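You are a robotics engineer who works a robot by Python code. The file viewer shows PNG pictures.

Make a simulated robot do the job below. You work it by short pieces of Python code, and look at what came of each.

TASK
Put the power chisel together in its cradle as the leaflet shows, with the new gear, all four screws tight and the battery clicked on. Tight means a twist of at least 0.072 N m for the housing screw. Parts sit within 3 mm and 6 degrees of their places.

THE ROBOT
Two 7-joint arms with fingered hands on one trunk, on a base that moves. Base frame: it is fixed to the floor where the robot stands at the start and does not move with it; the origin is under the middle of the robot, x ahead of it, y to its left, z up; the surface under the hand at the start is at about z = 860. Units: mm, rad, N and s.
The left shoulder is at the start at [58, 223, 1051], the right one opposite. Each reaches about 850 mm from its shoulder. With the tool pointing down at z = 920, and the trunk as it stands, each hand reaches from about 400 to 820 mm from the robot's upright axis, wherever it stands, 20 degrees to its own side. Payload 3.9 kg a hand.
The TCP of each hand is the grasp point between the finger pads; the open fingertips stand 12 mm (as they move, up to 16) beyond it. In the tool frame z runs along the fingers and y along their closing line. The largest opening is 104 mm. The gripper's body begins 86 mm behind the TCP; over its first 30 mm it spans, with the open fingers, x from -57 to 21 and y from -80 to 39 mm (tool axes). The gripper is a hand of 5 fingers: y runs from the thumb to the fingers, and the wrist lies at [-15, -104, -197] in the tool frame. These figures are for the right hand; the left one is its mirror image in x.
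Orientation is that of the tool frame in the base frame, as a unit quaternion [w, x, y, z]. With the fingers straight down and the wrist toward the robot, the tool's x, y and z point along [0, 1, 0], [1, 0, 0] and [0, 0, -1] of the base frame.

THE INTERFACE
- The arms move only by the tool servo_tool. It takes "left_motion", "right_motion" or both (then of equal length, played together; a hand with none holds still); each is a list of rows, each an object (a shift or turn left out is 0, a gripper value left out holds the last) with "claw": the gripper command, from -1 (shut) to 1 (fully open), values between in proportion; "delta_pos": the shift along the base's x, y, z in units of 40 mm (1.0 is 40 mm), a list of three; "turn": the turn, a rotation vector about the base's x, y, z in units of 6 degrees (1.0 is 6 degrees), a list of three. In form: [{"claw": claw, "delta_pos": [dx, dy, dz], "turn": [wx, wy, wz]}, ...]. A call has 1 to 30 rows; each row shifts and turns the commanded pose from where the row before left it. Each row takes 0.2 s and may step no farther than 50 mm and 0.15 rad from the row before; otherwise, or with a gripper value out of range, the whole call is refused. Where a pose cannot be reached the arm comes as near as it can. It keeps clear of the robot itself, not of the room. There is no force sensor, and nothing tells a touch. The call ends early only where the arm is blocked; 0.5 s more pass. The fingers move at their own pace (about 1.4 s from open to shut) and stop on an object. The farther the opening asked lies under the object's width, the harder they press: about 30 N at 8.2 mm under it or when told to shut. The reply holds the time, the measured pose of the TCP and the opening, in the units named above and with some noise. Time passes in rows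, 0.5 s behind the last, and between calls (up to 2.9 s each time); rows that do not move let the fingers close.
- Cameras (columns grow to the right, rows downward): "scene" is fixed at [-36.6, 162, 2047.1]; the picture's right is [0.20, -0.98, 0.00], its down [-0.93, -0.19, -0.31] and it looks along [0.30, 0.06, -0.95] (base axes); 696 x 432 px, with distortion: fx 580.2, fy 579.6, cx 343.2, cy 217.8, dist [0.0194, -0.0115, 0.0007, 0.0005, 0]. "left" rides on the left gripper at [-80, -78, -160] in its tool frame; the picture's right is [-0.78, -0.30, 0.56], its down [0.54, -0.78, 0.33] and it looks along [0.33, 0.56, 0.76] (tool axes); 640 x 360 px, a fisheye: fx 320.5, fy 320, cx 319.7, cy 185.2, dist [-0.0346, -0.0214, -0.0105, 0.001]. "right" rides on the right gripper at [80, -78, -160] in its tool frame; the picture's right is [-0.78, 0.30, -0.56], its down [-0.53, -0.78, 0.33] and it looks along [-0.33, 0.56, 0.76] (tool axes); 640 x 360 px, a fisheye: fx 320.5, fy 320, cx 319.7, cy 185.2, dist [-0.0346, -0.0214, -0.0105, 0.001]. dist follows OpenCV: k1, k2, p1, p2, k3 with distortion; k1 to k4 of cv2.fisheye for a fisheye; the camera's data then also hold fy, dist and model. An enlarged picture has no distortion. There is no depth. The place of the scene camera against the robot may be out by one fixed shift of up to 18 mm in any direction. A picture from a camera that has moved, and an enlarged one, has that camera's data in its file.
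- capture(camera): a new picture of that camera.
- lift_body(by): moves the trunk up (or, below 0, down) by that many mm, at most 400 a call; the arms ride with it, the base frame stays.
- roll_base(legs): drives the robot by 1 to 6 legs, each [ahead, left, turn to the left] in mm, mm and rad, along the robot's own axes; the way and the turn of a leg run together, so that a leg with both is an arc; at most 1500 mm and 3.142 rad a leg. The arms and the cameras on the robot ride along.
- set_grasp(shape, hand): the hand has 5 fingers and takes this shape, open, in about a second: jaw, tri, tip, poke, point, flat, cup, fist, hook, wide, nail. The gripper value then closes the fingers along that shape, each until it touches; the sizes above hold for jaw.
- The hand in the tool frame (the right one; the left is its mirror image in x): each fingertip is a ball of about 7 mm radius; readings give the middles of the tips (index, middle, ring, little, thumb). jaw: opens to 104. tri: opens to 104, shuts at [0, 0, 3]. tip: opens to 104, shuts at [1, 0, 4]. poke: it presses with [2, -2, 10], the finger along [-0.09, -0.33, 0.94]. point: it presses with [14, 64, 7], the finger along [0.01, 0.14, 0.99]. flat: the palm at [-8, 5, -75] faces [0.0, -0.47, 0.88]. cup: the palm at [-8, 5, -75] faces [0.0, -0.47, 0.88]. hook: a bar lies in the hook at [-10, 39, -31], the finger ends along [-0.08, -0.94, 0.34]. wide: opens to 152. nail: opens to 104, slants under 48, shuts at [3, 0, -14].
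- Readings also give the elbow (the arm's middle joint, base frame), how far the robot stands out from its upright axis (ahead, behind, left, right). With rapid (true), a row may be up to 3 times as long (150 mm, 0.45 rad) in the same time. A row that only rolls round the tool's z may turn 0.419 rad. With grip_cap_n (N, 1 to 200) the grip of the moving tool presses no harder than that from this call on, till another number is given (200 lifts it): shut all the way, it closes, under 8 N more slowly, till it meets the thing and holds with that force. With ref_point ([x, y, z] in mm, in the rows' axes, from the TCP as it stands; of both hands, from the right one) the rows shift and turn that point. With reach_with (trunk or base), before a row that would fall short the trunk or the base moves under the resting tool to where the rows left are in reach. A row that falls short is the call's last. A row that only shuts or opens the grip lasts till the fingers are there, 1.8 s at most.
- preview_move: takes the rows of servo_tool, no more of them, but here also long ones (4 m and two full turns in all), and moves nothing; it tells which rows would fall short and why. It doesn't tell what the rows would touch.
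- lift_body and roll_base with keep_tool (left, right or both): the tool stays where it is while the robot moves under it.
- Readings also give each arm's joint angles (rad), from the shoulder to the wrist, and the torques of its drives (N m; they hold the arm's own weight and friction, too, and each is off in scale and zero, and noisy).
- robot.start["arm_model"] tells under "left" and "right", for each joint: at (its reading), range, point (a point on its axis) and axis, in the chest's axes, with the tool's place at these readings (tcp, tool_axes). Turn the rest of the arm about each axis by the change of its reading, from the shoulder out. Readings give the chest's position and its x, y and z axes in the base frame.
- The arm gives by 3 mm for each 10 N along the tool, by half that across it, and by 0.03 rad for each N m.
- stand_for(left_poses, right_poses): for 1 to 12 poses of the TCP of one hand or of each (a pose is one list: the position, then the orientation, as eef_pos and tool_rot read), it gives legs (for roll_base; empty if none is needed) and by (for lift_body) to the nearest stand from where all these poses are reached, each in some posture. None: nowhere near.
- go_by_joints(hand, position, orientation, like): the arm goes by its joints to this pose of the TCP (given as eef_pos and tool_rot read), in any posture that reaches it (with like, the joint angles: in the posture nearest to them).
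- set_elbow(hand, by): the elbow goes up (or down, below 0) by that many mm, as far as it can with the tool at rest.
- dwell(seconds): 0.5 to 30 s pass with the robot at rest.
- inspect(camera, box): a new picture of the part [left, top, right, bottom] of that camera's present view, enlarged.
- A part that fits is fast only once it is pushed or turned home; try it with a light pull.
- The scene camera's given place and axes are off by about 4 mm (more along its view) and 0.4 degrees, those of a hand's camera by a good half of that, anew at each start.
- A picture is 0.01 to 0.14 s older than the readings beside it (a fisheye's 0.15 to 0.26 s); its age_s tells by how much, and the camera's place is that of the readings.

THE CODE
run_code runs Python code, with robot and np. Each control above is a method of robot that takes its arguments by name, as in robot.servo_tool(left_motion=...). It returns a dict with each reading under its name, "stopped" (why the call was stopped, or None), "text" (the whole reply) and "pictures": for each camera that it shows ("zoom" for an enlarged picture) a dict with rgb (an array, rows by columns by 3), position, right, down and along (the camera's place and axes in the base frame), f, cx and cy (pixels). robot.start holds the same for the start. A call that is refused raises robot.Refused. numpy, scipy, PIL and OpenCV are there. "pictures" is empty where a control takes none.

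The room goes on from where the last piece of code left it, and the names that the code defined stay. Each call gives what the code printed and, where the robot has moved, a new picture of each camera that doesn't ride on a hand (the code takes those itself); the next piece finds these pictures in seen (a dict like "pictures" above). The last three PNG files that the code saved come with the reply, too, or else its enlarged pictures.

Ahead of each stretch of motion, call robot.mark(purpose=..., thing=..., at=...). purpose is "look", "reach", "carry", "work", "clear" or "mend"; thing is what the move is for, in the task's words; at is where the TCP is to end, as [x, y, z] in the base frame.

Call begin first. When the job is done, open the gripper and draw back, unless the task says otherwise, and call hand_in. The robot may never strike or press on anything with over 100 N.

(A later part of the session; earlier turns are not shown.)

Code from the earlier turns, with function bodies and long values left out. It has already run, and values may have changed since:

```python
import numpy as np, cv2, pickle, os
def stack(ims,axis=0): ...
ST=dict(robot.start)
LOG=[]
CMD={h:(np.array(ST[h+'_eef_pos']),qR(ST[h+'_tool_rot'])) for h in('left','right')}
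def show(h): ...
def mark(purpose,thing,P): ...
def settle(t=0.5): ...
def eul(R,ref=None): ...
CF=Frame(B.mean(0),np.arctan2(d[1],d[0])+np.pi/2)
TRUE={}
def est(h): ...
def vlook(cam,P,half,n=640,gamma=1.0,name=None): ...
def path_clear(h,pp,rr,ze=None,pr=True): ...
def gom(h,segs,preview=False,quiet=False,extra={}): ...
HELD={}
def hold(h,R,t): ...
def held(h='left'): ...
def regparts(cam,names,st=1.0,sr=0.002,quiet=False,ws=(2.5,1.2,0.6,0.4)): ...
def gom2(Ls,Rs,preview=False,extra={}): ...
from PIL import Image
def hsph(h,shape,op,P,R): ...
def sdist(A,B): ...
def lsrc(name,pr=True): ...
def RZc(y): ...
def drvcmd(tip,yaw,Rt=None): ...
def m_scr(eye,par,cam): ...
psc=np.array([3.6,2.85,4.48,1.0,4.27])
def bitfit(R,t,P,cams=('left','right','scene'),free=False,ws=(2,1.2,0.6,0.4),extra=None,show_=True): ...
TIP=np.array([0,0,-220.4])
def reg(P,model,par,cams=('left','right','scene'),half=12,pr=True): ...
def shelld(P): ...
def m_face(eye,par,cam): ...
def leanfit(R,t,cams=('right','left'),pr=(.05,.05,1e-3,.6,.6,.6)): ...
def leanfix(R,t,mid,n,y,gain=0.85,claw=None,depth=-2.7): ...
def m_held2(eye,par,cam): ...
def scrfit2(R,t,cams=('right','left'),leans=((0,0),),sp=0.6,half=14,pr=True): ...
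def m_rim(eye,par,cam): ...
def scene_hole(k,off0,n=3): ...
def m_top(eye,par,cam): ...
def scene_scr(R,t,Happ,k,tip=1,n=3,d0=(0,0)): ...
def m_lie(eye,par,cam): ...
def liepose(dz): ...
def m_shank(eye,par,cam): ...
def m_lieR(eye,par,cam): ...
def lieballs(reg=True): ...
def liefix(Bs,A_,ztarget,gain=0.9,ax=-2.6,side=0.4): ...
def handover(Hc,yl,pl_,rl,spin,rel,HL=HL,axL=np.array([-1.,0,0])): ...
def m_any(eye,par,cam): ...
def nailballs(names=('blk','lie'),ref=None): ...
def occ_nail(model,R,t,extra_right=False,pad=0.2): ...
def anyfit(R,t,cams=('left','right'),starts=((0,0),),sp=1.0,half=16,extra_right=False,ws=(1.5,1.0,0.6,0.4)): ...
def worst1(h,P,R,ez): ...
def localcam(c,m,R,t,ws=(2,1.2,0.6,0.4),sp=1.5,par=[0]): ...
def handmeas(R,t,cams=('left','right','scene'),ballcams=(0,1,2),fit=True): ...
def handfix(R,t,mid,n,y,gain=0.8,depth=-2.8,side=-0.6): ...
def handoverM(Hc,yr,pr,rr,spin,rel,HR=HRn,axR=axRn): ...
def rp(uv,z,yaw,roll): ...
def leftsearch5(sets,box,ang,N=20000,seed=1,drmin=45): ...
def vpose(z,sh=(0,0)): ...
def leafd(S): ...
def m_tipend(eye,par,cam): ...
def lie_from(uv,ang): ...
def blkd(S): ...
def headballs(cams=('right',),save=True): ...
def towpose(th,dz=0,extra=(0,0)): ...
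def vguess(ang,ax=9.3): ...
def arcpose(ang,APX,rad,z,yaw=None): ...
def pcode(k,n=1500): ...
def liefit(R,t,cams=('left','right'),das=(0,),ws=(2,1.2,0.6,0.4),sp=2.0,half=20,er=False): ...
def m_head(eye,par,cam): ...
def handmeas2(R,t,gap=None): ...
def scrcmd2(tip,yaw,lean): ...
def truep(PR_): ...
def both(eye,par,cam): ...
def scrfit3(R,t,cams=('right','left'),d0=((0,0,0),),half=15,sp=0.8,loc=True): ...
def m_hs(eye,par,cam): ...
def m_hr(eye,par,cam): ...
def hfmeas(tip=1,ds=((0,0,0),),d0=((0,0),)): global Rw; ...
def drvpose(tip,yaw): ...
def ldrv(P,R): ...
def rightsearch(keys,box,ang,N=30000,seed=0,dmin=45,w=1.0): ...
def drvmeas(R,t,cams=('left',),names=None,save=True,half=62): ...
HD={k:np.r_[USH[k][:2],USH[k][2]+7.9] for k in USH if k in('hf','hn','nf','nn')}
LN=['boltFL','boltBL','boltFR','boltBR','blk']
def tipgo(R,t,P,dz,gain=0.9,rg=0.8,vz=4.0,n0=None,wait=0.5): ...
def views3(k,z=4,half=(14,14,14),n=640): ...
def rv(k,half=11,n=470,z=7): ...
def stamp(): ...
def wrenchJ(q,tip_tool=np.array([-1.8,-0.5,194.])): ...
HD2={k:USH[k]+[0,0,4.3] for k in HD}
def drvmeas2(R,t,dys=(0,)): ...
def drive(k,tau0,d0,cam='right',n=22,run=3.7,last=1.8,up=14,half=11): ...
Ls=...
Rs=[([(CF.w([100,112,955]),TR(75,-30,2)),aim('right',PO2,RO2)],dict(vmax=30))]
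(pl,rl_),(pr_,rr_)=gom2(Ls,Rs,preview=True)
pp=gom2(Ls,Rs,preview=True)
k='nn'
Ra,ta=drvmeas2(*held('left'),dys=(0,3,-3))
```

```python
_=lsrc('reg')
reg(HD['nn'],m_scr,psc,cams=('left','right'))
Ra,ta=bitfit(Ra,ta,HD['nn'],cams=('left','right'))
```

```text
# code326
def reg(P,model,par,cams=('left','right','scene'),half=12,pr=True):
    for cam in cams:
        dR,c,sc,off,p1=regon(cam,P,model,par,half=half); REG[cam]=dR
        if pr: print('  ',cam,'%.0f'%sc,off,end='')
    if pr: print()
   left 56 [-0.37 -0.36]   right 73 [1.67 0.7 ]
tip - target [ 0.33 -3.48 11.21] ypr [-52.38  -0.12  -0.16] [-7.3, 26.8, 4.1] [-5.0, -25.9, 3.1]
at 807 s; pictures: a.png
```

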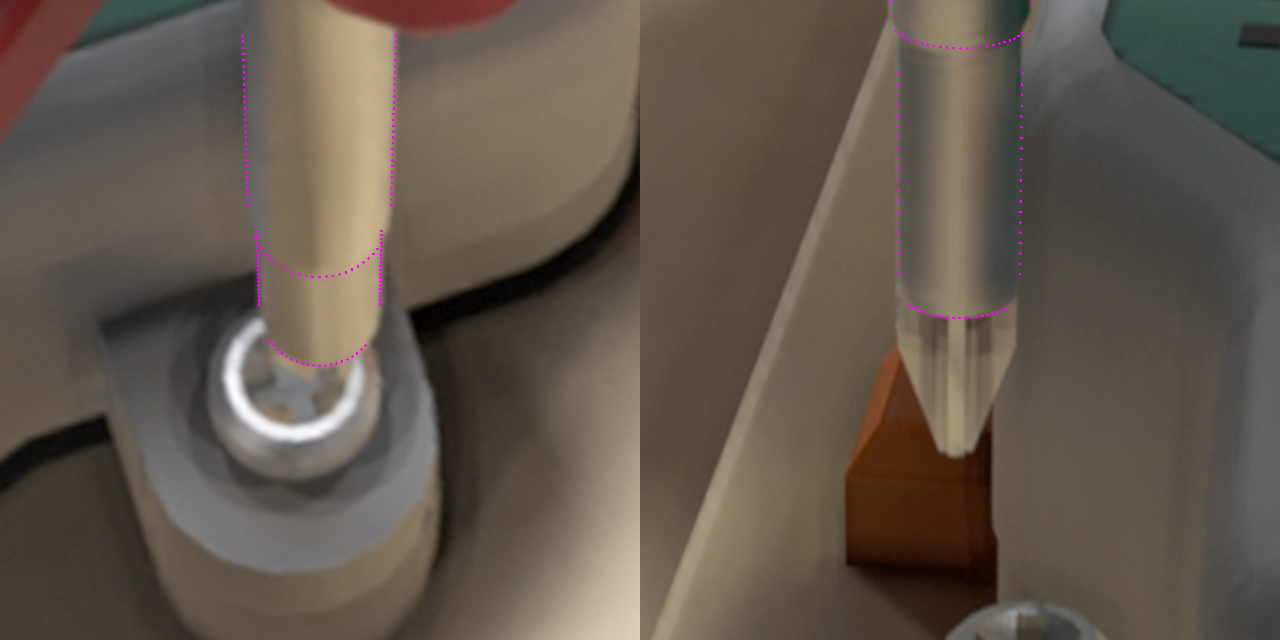

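```python
mark('reach','housing screw',CMD['left'][0]+CF.R@[-0.3,3.1,-13])
Ra,ta=tipgo(Ra,ta,HD['nn'],9.0,gain=0.88,wait=0)
Ra,ta=drvmeas2(Ra,ta,dys=(0,2))
reg(HD['nn'],m_scr,psc,cams=('left','right'))
Ra,ta=bitfit(Ra,ta,HD['nn'],cams=('left','right'))
show('left')
```

```text
t 807.9 top in tool [ -1.3   -1.83 -28.9 ] tip in tool [ -9.43   2.35 191.31] ypr [-52.66  -0.06  -0.28] tip [130.38 -29.93 911.01] score 221 35.7
   left 47 [-0.51 -0.53]   right 64 [1.1  0.55]
tip - target [-0.93 -1.75  2.67] ypr [-52.79  -0.08  -0.35] [-7.3, 26.8, 4.1] [-5.0, -25.9, 3.1]
left t 807.9 uvz [ 130.31  -27.09 1103.4 ] yaw -64.98 err [-2.43 -2.9   0.18] [-0.2   0.09 -0.04] open 35.7 tri stopped None
   q [ 1.77  0.13 -1.6   1.81  1.37 -1.01  0.65] tau [15.23  2.04  7.29 -1.31 -0.57  0.7   0.03] elbow [-269.  -53. 1315.]
   tips [[-7.3, 26.8, 4.1], [8.8, 22.8, 2.7], [24.6, -3.8, -66.1], [37.0, -4.7, -69.7], [-5.0, -25.9, 3.1]]
at 808 s; pictures: scene, b.png, a.png
```

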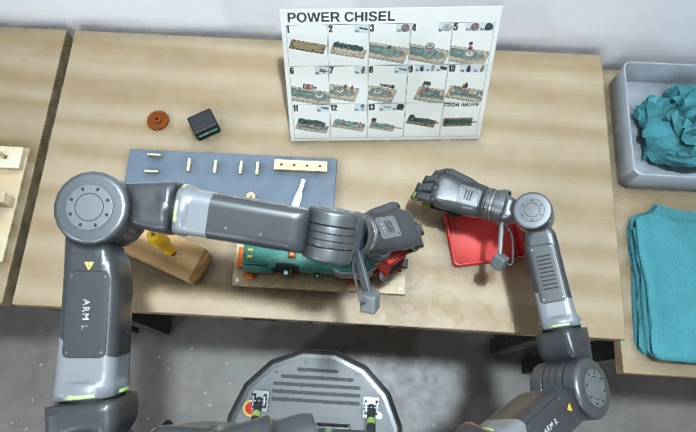

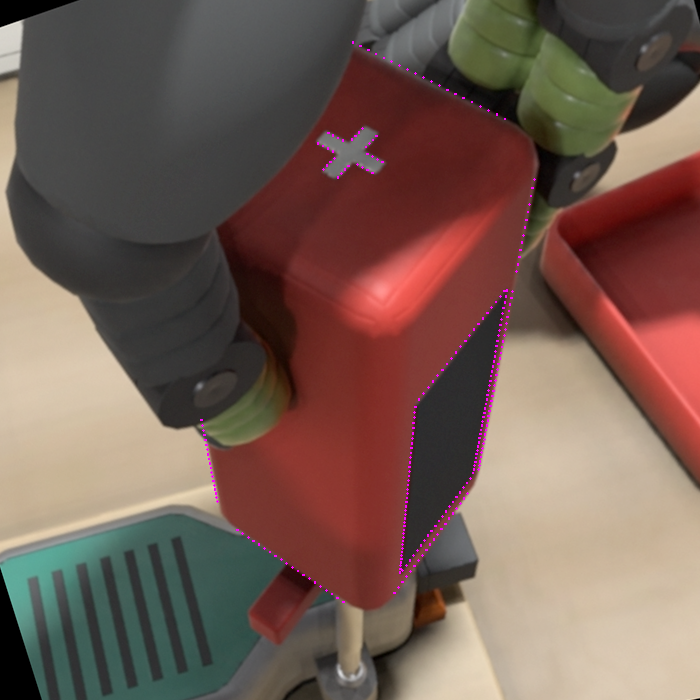

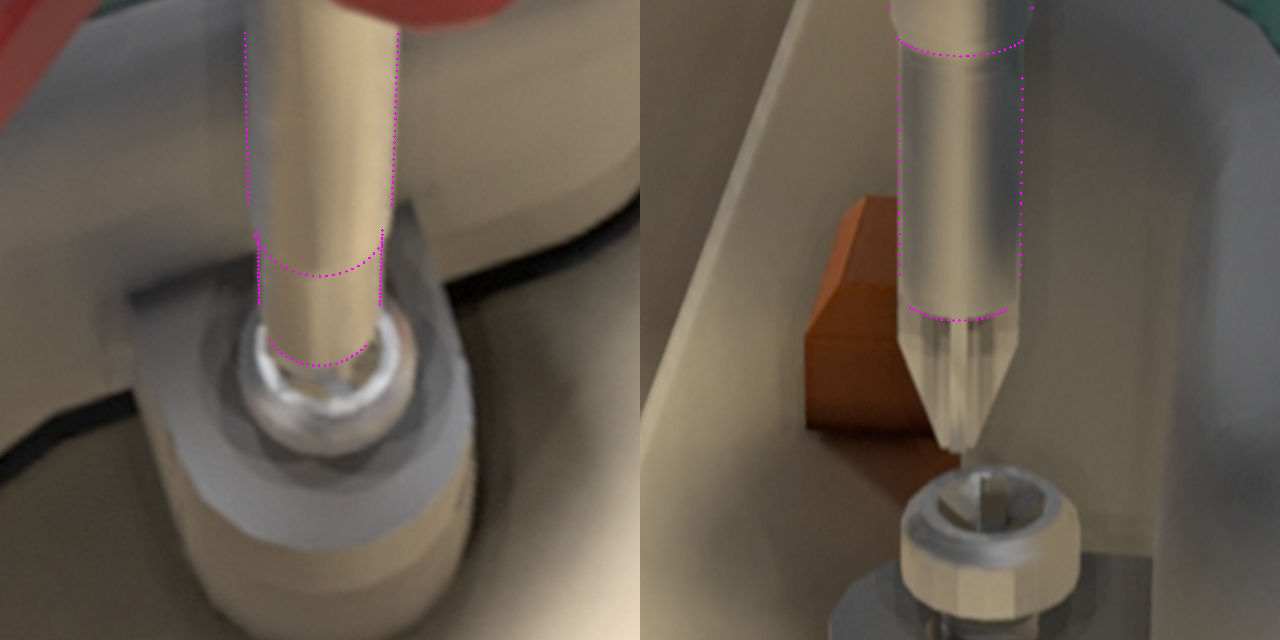

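```python
reg(HD['nn'],m_scr,psc,cams=('left','right'))
Ra,ta=bitfit(Ra,ta,HD['nn'],cams=('left','right'),show_=False)
T0=ST['time']
mark('work','housing screw',CMD['left'][0]+CF.R@[0.8,1.5,-14])
Ra,ta=tipgo(Ra,ta,HD['nn'],5.4,gain=0.9,rg=0,n0=2,vz=2.7,wait=0)
show('left'); print('cmd',CF.l(CMD['left'][0]))
views3('nn',9).save('a.png')
for L_ in LOG[-14:]: print(round(L_['time'],1),L_['left_joint torques'])
```

```text
left 47 [-0.55 -0.55]   right 63 [1.09 0.55]
tip - target [-0.92 -1.72  2.69] ypr [-52.8   -0.07  -0.34] [-7.3, 26.8, 4.1] [-5.0, -25.9, 3.1]
left t 809.1 uvz [ 129.75  -24.69 1097.4 ] yaw -64.98 err [-3.82 -2.05 -0.42] [-0.07 -0.   -0.05] open 35.7 tri stopped None
   q [ 1.76  0.13 -1.61  1.81  1.36 -1.01  0.65] tau [15.22  2.06  7.3  -1.22 -0.53  0.69  0.  ] elbow [-269.  -51. 1312.]
   tips [[-7.3, 26.8, 4.1], [8.8, 22.8, 2.7], [24.6, -3.8, -66.1], [37.0, -4.7, -69.7], [-6.0, -26.3, 2.6]]
cmd [ 133.57  -22.65 1097.82]
788.7 [14.94, 0.74, 7.19, -0.68, -0.09, 0.95, 0.02]
789.3 [13.8, -0.58, 6.12, -0.97, 0.02, 0.61, -0.08]
790.6 [14.58, 0.03, 6.18, -0.76, -0.02, 0.65, -0.02]
792.9 [12.89, -0.45, 6.16, -1.17, -0.35, 0.92, 0.06]
793.7 [13.4, 0.17, 6.31, -1.2, -0.34, 0.95, 0.0]
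794.6 [11.2, -0.77, 4.34, -1.22, -0.29, 0.41, -0.04]
799.7 [9.92, 0.21, 3.17, -0.9, -0.17, 0.01, -0.16]
800.8 [9.66, -0.32, 2.41, -0.02, -0.11, -0.2, -0.29]
801.7 [9.71, -0.58, 2.06, -0.41, -0.06, -0.39, -0.14]
802.7 [13.95, -0.59, 6.55, -1.24, -0.23, 0.85, -0.01]
806.3 [15.8, 2.09, 7.62, -1.45, -0.43, 0.64, 0.05]
806.8 [15.43, 1.81, 7.11, -1.75, -0.53, 0.7, 0.0]
807.9 [15.23, 2.04, 7.29, -1.31, -0.57, 0.7, 0.03]
809.1 [15.22, 2.06, 7.3, -1.22, -0.53, 0.69, 0.0]
at 809 s; pictures: scene, a.png
```

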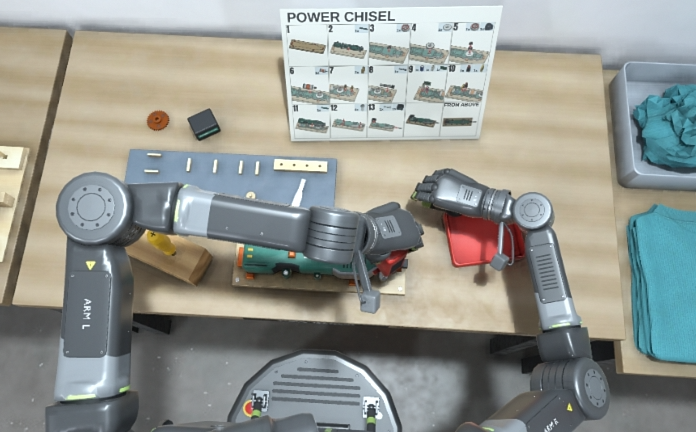

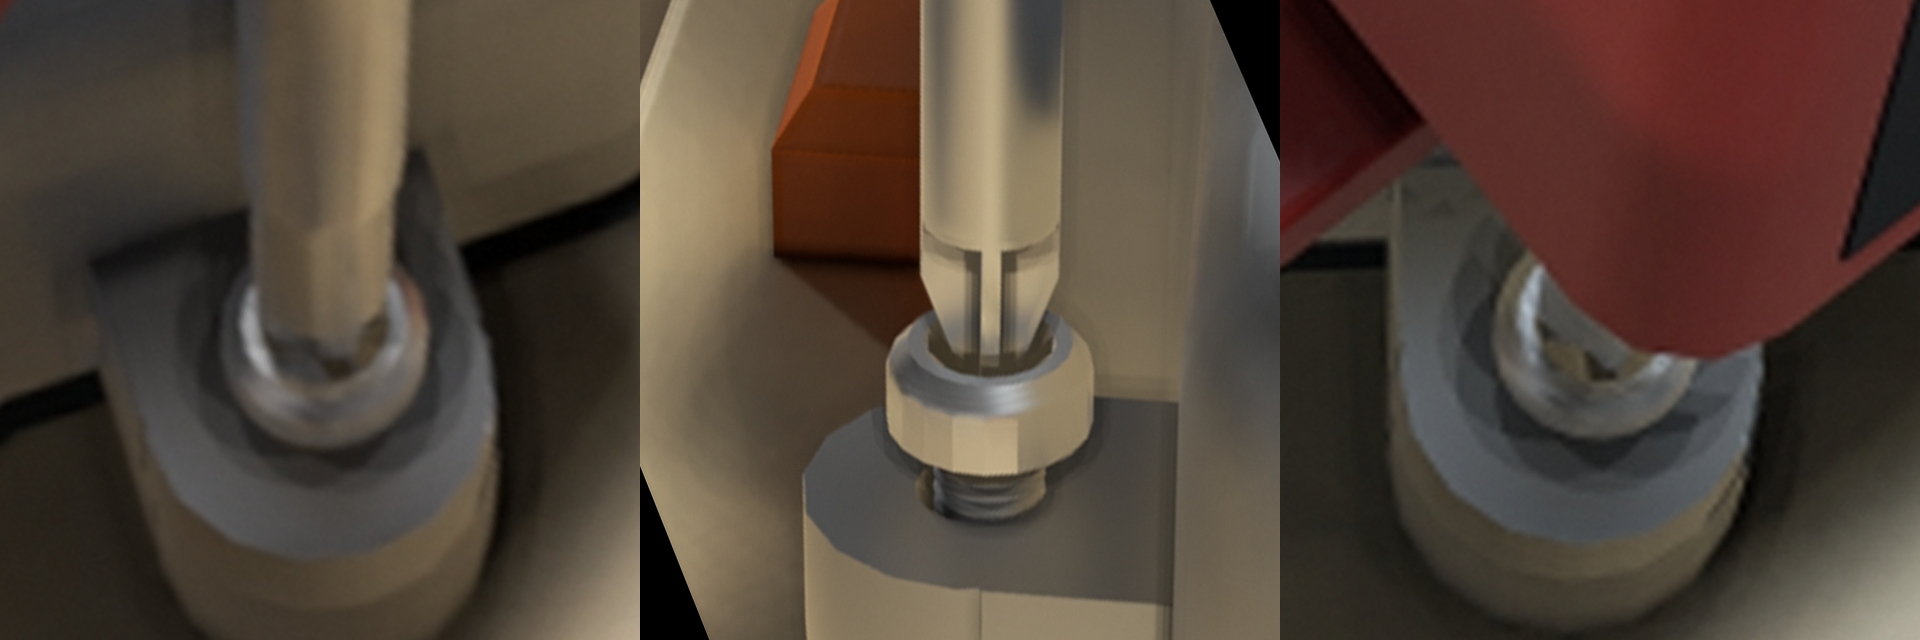

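```python
Ra,ta=drvmeas2(Ra,ta,dys=(0,2))
Ra,ta=bitfit(Ra,ta,HD['nn'],cams=('left','right'))
```

```text
t 809.1 top in tool [ -1.15  -1.49 -28.65] tip in tool [ -9.59   2.11 191.56] ypr [-52.08  -0.13  -0.41] tip [131.06 -28.35 905.75] score 208 35.7
tip - target [-0.17  0.06 -2.79] ypr [-52.25  -0.13  -0.45] [-7.3, 26.8, 4.1] [-6.0, -26.3, 2.6]
at 809 s; pictures: b.png, a.png
```

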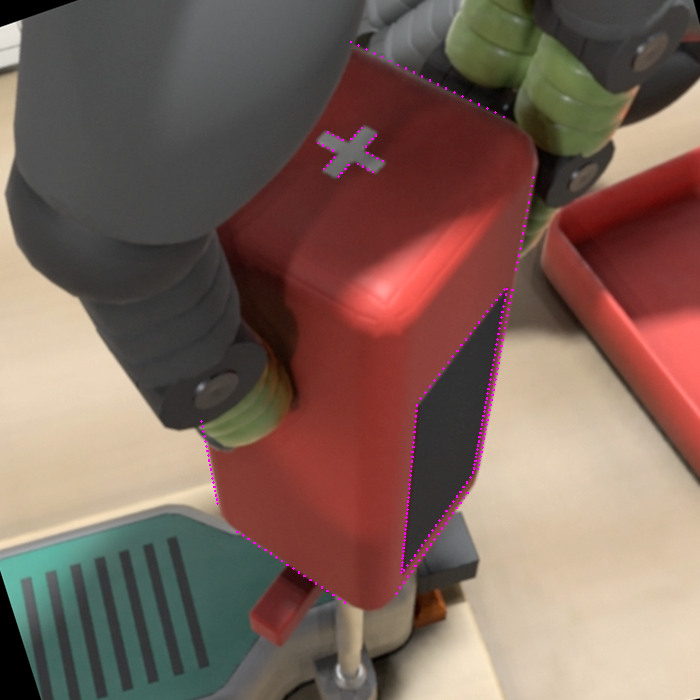

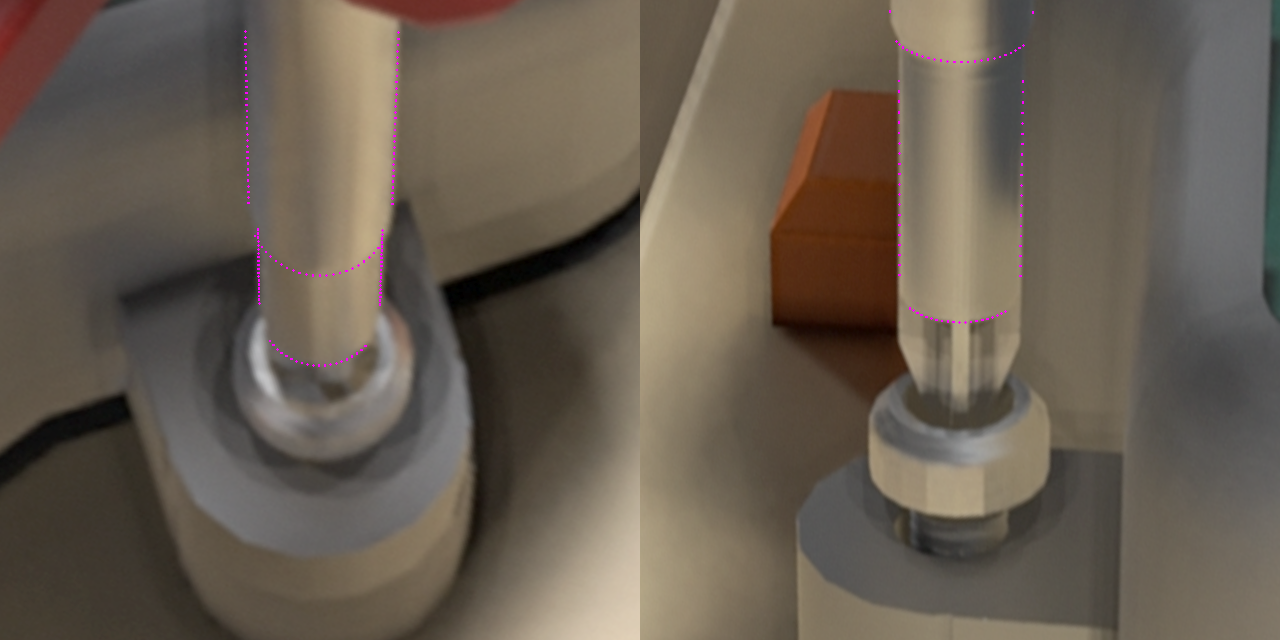

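```python
tau0=np.mean([L_['left_joint torques'] for L_ in LOG[-4:] if L_['time']>806.5],0); print(tau0)
drive('nn',tau0,4.2)
regparts('left',LN,quiet=True)
Ra,ta=drvmeas2(*held('left'),dys=(0,3,6,10))
```

```text
[15.29  1.97  7.23 -1.43 -0.54  0.7   0.01]
   t 814.0 push 10.1 N twist 0.08 z 1093.0 thumb x -4.6
   t 815.2 push 11.3 N twist 0.00 z 1091.6 thumb x -4.6
   t 816.1 push 11.5 N twist 0.09 z 1091.8 thumb x -4.6
   t 817.3 push 0.4 N twist 0.08 z 1100.4 thumb x -3.1
   t 817.3 top in tool [  0.18  -0.95 -29.32] tip in tool [ -9.75   0.06 190.86] ypr [-56.12  -0.57  -1.17] tip [129.37 -30.18 909.82] score 227 34.8
at 817 s; pictures: scene, a.png, b.png
```

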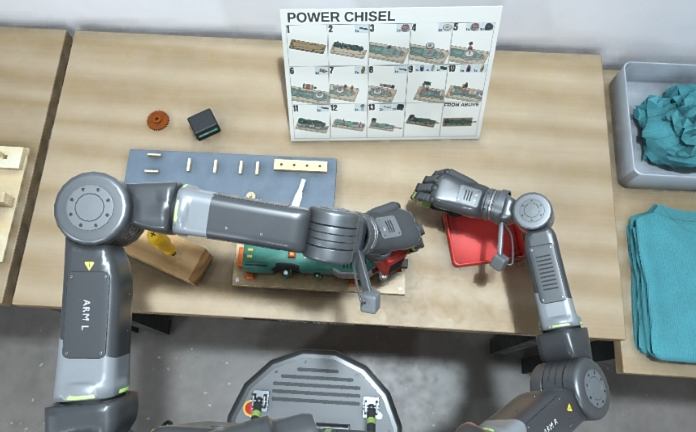

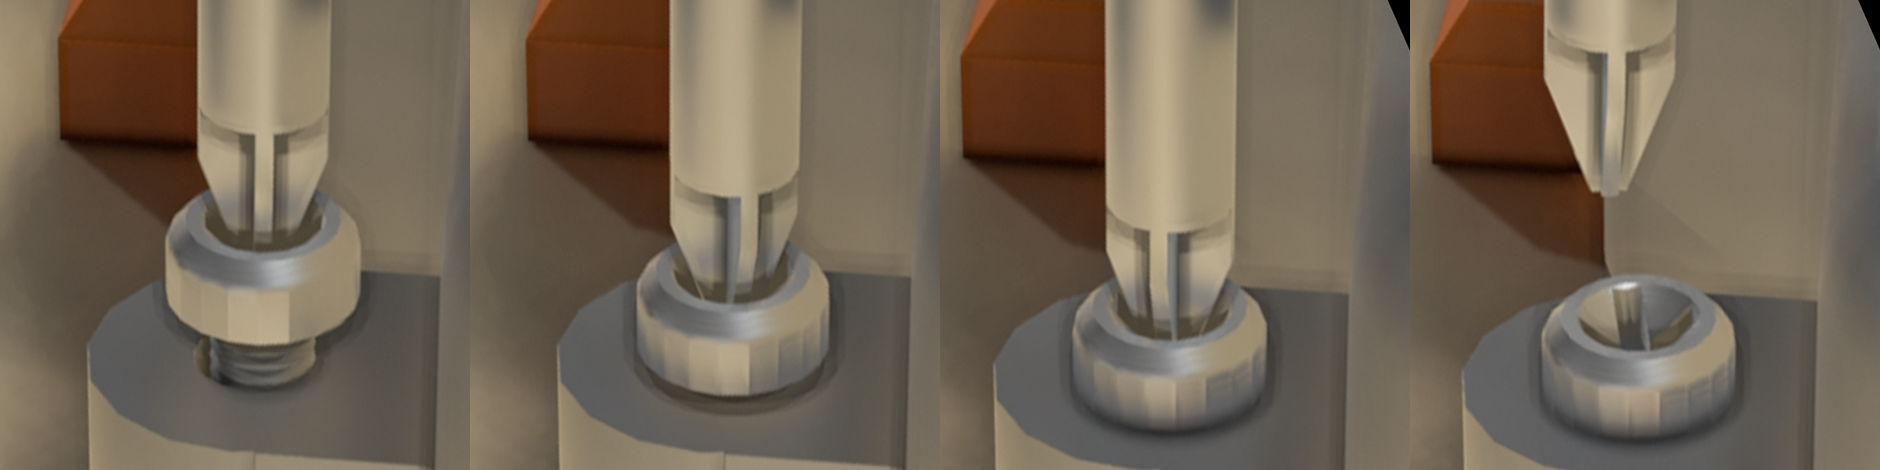

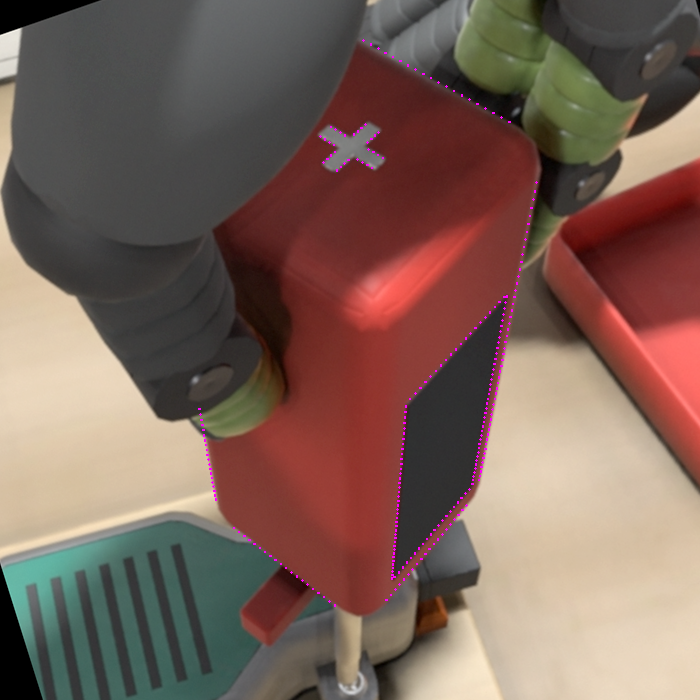

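```python
for L_ in LOG[-36:]: print(round(L_['time'],1),L_['left_joint torques'],L_['left_eef_pos'],L_['left_fingertips'][4])
im=Image.open('a.png'); print(im.size)
im.crop((940+100,230,940+370,460)).resize((810,690),Image.LANCZOS).save('b.png')
stack([im.crop((940+100,230,940+370,460)).resize((945,805),Image.LANCZOS),im.crop((1410+98,233,1410+368,463)).resize((945,805),Image.LANCZOS)],1).save('b.png')
```

```text
757.7 [14.98, 0.06, 7.27, -1.2, -0.08, 0.93, -0.03] [243.9, 345.4, 1107.2] [-0.7, -26.1, 3.4]
758.5 [14.26, -0.08, 6.82, -0.87, -0.18, 0.85, -0.05] [243.6, 346.2, 1102.6] [-0.7, -26.1, 3.4]
759.0 [14.74, -0.33, 6.45, -0.78, -0.08, 0.75, 0.02] [243.7, 346.3, 1102.6] [-0.7, -26.1, 3.4]
759.9 [10.82, -0.67, 3.32, -0.78, -0.07, -0.22, -0.19] [245.4, 345.3, 1100.9] [-0.7, -26.1, 3.4]
761.1 [11.38, 0.22, 3.68, -0.42, -0.13, -0.05, -0.08] [246.6, 345.9, 1099.8] [-0.7, -26.1, 3.4]
762.3 [12.0, 0.21, 4.28, -0.69, -0.1, 0.02, -0.1] [245.8, 346.4, 1100.1] [-0.7, -26.1, 3.4]
767.7 [10.48, 0.37, 2.91, -0.47, -0.08, -0.37, -0.16] [245.3, 345.2, 1097.4] [0.8, -26.0, 3.0]
769.3 [11.6, -0.47, 3.75, -0.01, -0.11, -0.02, -0.22] [245.5, 346.1, 1096.8] [0.2, -25.0, 2.2]
771.0 [11.68, -0.1, 4.21, -0.79, -0.1, -0.05, -0.16] [245.0, 346.0, 1096.4] [1.7, -26.5, 2.8]
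775.2 [11.75, -0.08, 4.38, -0.85, -0.08, 0.11, -0.12] [243.4, 346.6, 1095.0] [1.0, -25.7, 1.9]
777.0 [12.06, 0.04, 4.53, -0.45, -0.17, 0.23, -0.16] [243.6, 346.6, 1094.6] [2.0, -24.9, 3.1]
778.4 [11.9, -0.39, 3.86, -0.53, 0.04, -0.04, -0.12] [243.8, 346.8, 1095.3] [0.9, -25.9, 3.2]
781.6 [9.07, -0.8, 1.04, -0.13, -0.02, -0.86, -0.18] [245.3, 344.6, 1094.5] [1.5, -25.9, 2.0]
783.4 [10.22, -0.75, 1.6, 0.38, 0.02, -0.5, -0.41] [246.3, 346.0, 1092.8] [-7.2, -26.6, 3.3]
785.9 [14.69, -0.13, 7.19, -1.23, 0.02, 0.87, -0.05] [244.1, 346.0, 1102.3] [-3.7, -26.1, 3.4]
786.4 [15.07, 0.34, 7.11, -0.91, -0.06, 0.96, -0.01] [243.9, 345.9, 1101.1] [-5.7, -25.9, 2.8]
787.3 [15.31, 0.31, 7.34, -0.81, -0.07, 0.94, 0.01] [244.1, 346.0, 1101.0] [-6.1, -26.5, 2.7]
787.8 [15.04, 0.06, 7.25, -0.87, -0.08, 0.93, 0.0] [244.1, 346.0, 1101.0] [-6.6, -25.2, 3.2]
788.7 [14.94, 0.74, 7.19, -0.68, -0.09, 0.95, 0.02] [245.1, 347.9, 1094.4] [-6.9, -26.9, 3.0]
789.3 [13.8, -0.58, 6.12, -0.97, 0.02, 0.61, -0.08] [245.0, 347.7, 1094.2] [-6.7, -29.3, 3.8]
790.6 [14.58, 0.03, 6.18, -0.76, -0.02, 0.65, -0.02] [244.5, 348.5, 1092.6] [-3.9, -26.2, 2.7]
792.9 [12.89, -0.45, 6.16, -1.17, -0.35, 0.92, 0.06] [180.9, 338.0, 1109.1] [-4.4, -26.7, 2.7]
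793.7 [13.4, 0.17, 6.31, -1.2, -0.34, 0.95, 0.0] [182.3, 337.3, 1099.9] [-4.4, -26.7, 2.7]
794.6 [11.2, -0.77, 4.34, -1.22, -0.29, 0.41, -0.04] [183.1, 337.1, 1097.5] [-4.4, -26.7, 2.7]
799.7 [9.92, 0.21, 3.17, -0.9, -0.17, 0.01, -0.16] [184.2, 338.7, 1093.8] [-4.3, -25.9, 3.1]
800.8 [9.66, -0.32, 2.41, -0.02, -0.11, -0.2, -0.29] [183.4, 338.2, 1092.4] [-8.7, -26.5, 2.9]
801.7 [9.71, -0.58, 2.06, -0.41, -0.06, -0.39, -0.14] [183.4, 338.3, 1092.8] [-4.8, -26.0, 3.4]
802.7 [13.95, -0.59, 6.55, -1.24, -0.23, 0.85, -0.01] [183.5, 337.9, 1101.2] [-3.3, -26.4, 3.1]
806.3 [15.8, 2.09, 7.62, -1.45, -0.43, 0.64, 0.05] [211.9, 141.6, 1110.2] [-5.0, -25.9, 3.1]
806.8 [15.43, 1.81, 7.11, -1.75, -0.53, 0.7, 0.0] [212.3, 142.6, 1110.9] [-5.0, -25.9, 3.1]
807.9 [15.23, 2.04, 7.29, -1.31, -0.57, 0.7, 0.03] [214.1, 142.6, 1103.4] [-5.0, -25.9, 3.1]
809.1 [15.22, 2.06, 7.3, -1.22, -0.53, 0.69, 0.0] [216.4, 143.5, 1097.4] [-6.0, -26.3, 2.6]
814.0 [11.63, 1.42, 3.39, -0.88, -0.27, 0.02, -0.14] [216.7, 142.3, 1093.0] [-4.6, -25.7, 2.8]
815.2 [11.29, 1.19, 2.84, -0.43, -0.18, -0.16, -0.07] [215.6, 142.0, 1091.6] [-4.6, -25.7, 2.8]
816.1 [11.67, 0.3, 2.41, -0.69, 0.0, -0.29, -0.14] [215.7, 142.0, 1091.8] [-4.6, -25.7, 2.8]
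817.3 [14.98, 1.29, 7.2, -1.78, -0.45, 0.73, -0.04] [215.8, 143.2, 1100.4] [-3.1, -26.0, 3.9]
(1880, 470)
at 817 s; pictures: b.png
```

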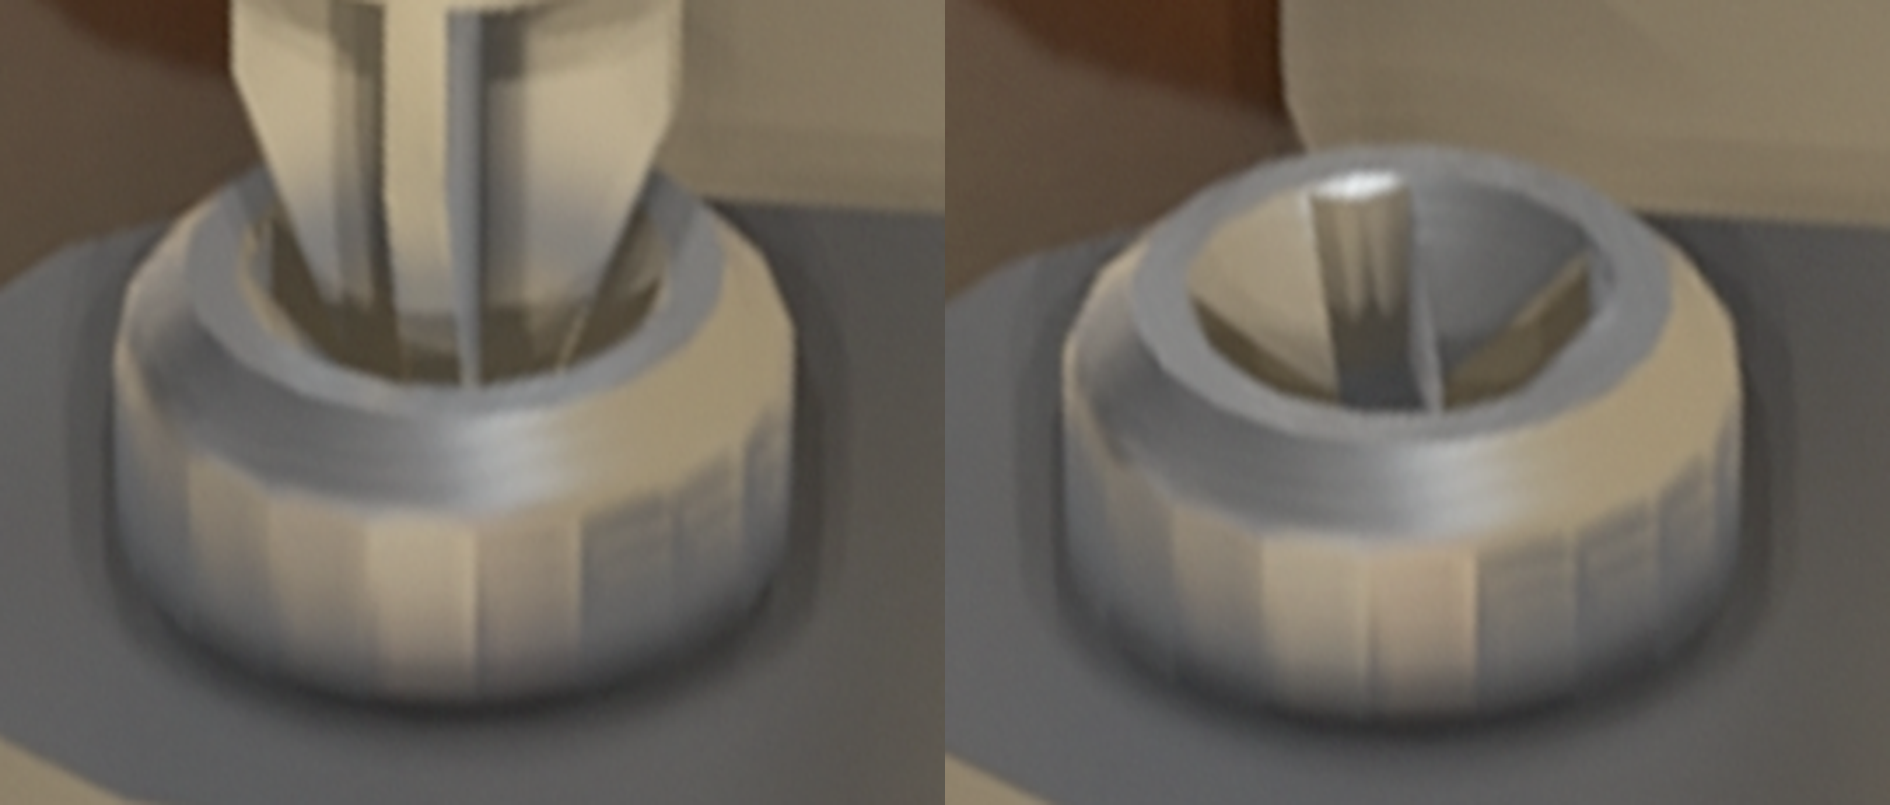

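```python
hold('left',Ra,ta); Pq,Rq=CMD['left']; Rt=RZc(eul(Ra)[0])
segs=[([(Pq+[0,0,14],Rq),drvcmd(HD['nn']+CF.R@[1,7,31],0,Rt),drvcmd(HD['nf']+CF.R@[1,-8,32],0,Rt),drvcmd(HD['nf']+CF.R@[0,1.0,20],0,Rt),drvcmd(HD['nf']+CF.R@[0,1.0,9],0,Rt)],dict(vmax=15))]
pl,rl_=gom('left',segs,preview=True)
ol=path_clear('left',pl,rl_)
tips=np.array([p+TRUE['left'][0]+r@(HELD['left'][1]+HELD['left'][0]@TIP) for p,r in zip(pl,rl_)])
print(CF.l(tips).round(0)); print('shell',shelld(tips).round(0))
SR_=hsph('right','tip',14,*est('right'))
print([round(float(sdist(ldrv(p,r),SR_))) for p,r in zip(pl,rl_)])
vlook('right',CF.w([131,0,915]),45,n=900); Image.fromarray(vlook('right',CF.w([131,0,915]),50,n=900)['rgb']).save('a.png')
```

```text
8 rows: every row is in reach
clr [202. 206. 213. 215. 212. 209. 203. 197. 194.] 
margin [0.53 0.53 0.53 0.54 0.53 0.53 0.53 0.53 0.53] 
elbow z [1317. 1320. 1328. 1329. 1326. 1323. 1317. 1311. 1309.] 
q end [ 1.75  0.13 -1.6   1.63  1.44 -0.98  0.44]
[[129. -30. 910.]
 [129. -30. 917.]
 [130. -27. 932.]
 [132. -14. 939.]
 [133.   1. 940.]
 [132.  16. 940.]
 [131.  27. 933.]
 [131.  29. 922.]
 [131.  29. 917.]]
shell [11. 11. 13. 14. 14. 15. 15. 11. 11.]
[107, 108, 110, 102, 91, 81, 72, 70, 69]
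at 817 s; pictures: scene, a.png
```

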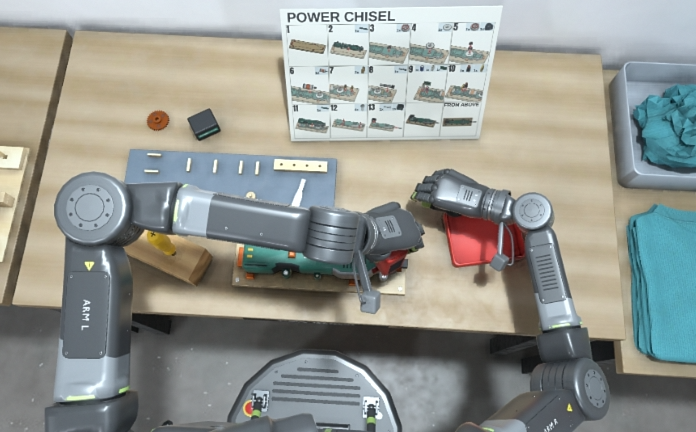

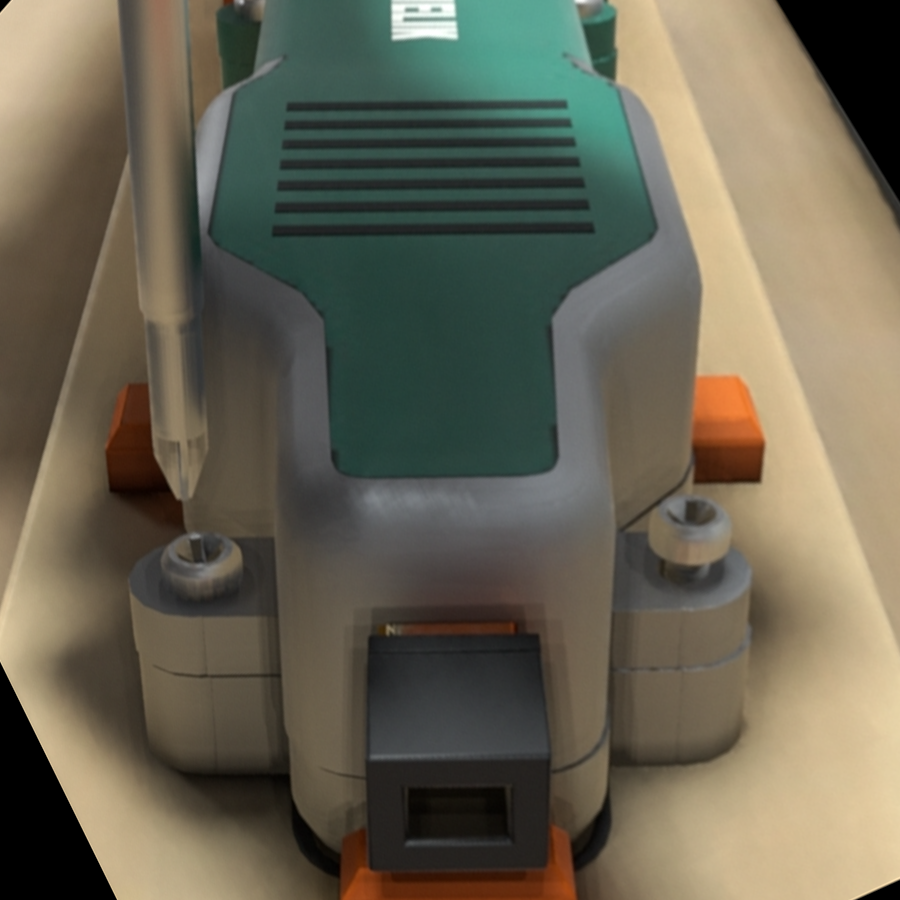

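```python
mark('carry','powered driver',pl[-1]); gom('left',segs)
regparts('left',LN,quiet=True)
Ra,ta=drvmeas2(*held('left'),dys=(0,3,6,-3))
reg(HD['nf'],m_scr,psc,cams=('left','right'))
Ra,ta=bitfit(Ra,ta,HD['nf'],cams=('left','right'))
views3('nf',9,half=(22,22,22)).save('c.png')
```

```text
left t 819.3 uvz [ 131.15   29.66 1108.2 ] yaw -64.99 err [-2.01 -2.24 -1.02] [-0.17 -0.01 -0.08] open 34.9 tri stopped None
   q [ 1.74  0.13 -1.59  1.64  1.43 -0.98  0.45] tau [16.52  1.9   7.4  -0.94 -0.49  0.89  0.03] elbow [-267.  -47. 1310.]
   tips [[-8.2, 27.2, 3.9], [8.6, 23.2, 4.1], [24.6, -3.8, -66.1], [37.0, -4.7, -69.7], [-5.0, -26.0, 3.2]]
   t 819.3 top in tool [ -1.03  -0.86 -28.57] tip in tool [ -8.03   0.5  191.72] ypr [-52.12   0.76   0.29] tip [130.86  30.45 919.33] score 214 34.9
   left 77 [-0.05 -0.38]   right 74 [0.16 0.71]
tip - target [-1.31  2.03 10.71] ypr [-52.22   0.54  -0.27] [-8.2, 27.2, 3.9] [-5.0, -26.0, 3.2]
at 819 s; pictures: scene, b.png, a.png, c.png
```

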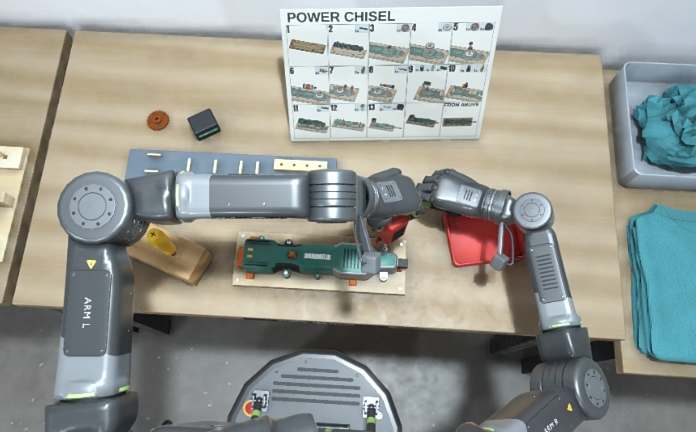

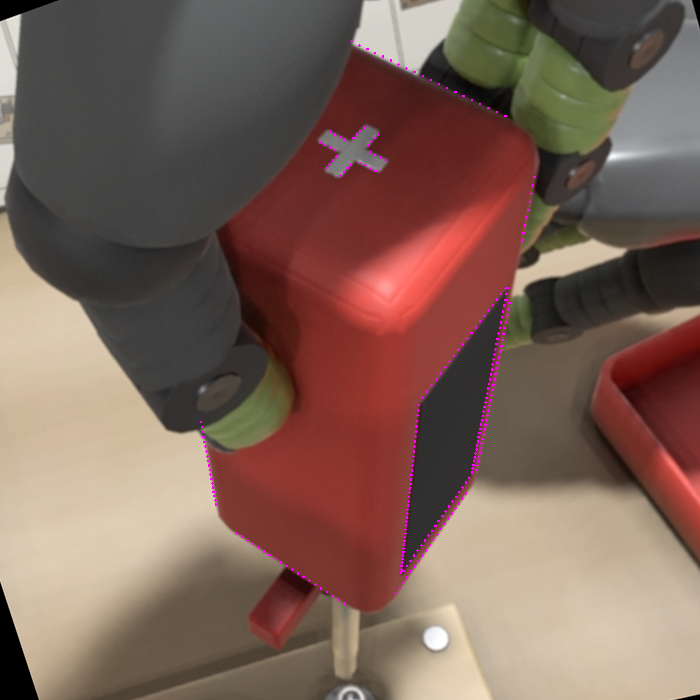

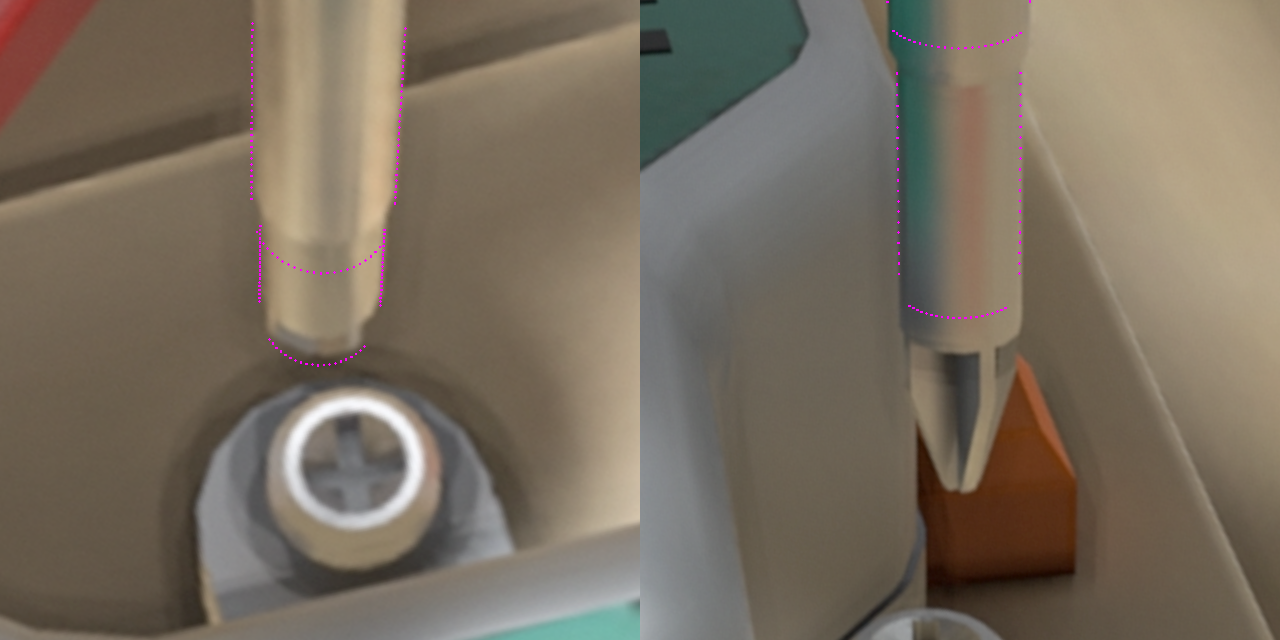

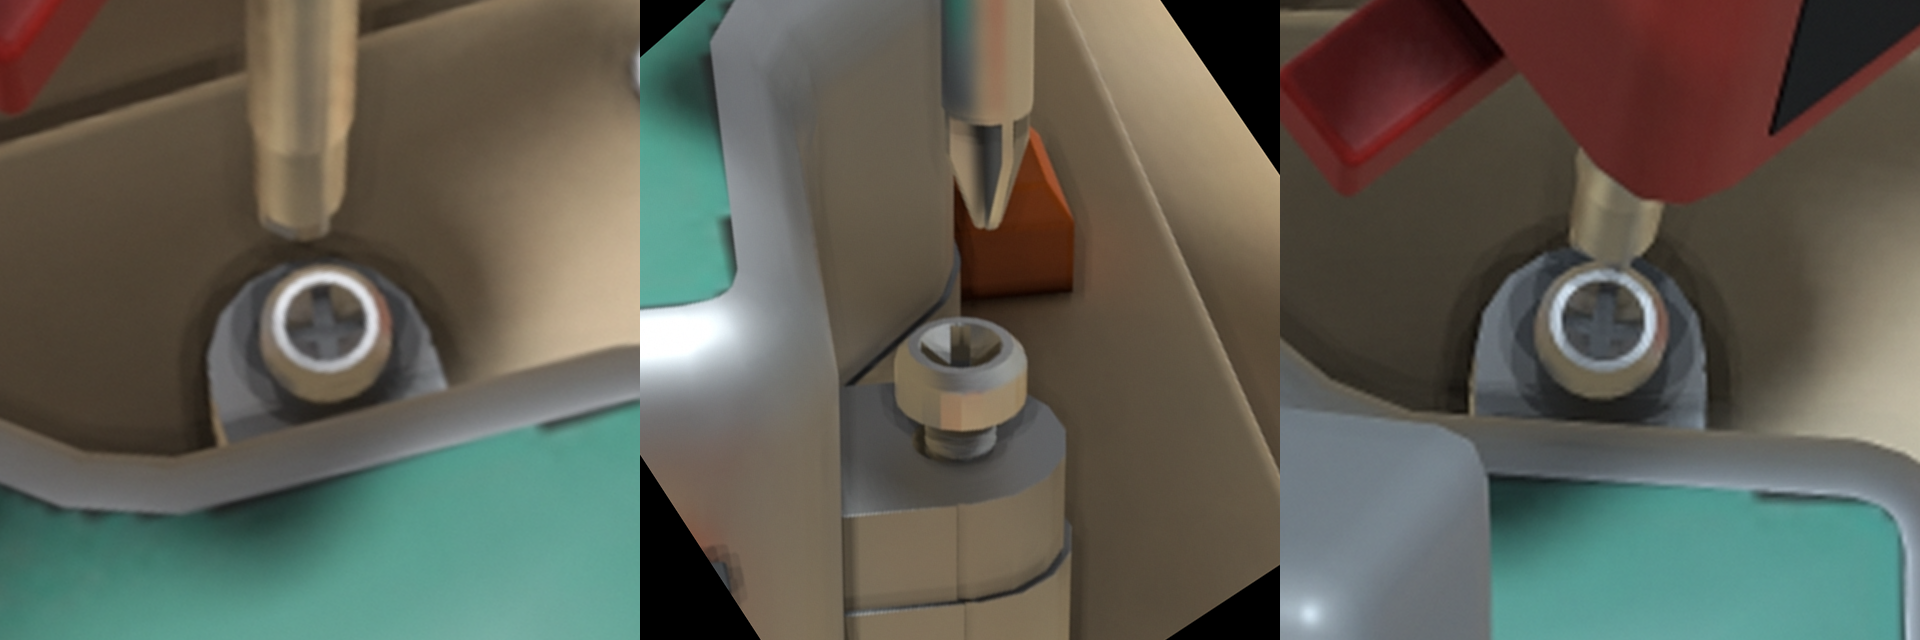

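```python
regparts('left',LN,quiet=True)
Ra,ta=drvmeas2(*held('left'),dys=(0,3,6,10,13))
reg(HD['nf'],m_scr,psc,cams=('left','right'))
Ra,ta=bitfit(Ra,ta-[0,0,1.5],HD['nf'],cams=('left','right'))
```

```text
t 819.3 top in tool [ -1.01  -0.84 -28.53] tip in tool [ -8.04   0.5  191.75] ypr [-52.13   0.73   0.24] tip [130.81  30.39 919.74] score 212 34.9
   left 77 [-0.18 -0.4 ]   right 74 [-0.01  0.68]
tip - target [-1.35  1.94 10.72] ypr [-52.32   0.49  -0.38] [-8.2, 27.2, 3.9] [-5.0, -26.0, 3.2]
at 819 s; pictures: b.png, a.png
```

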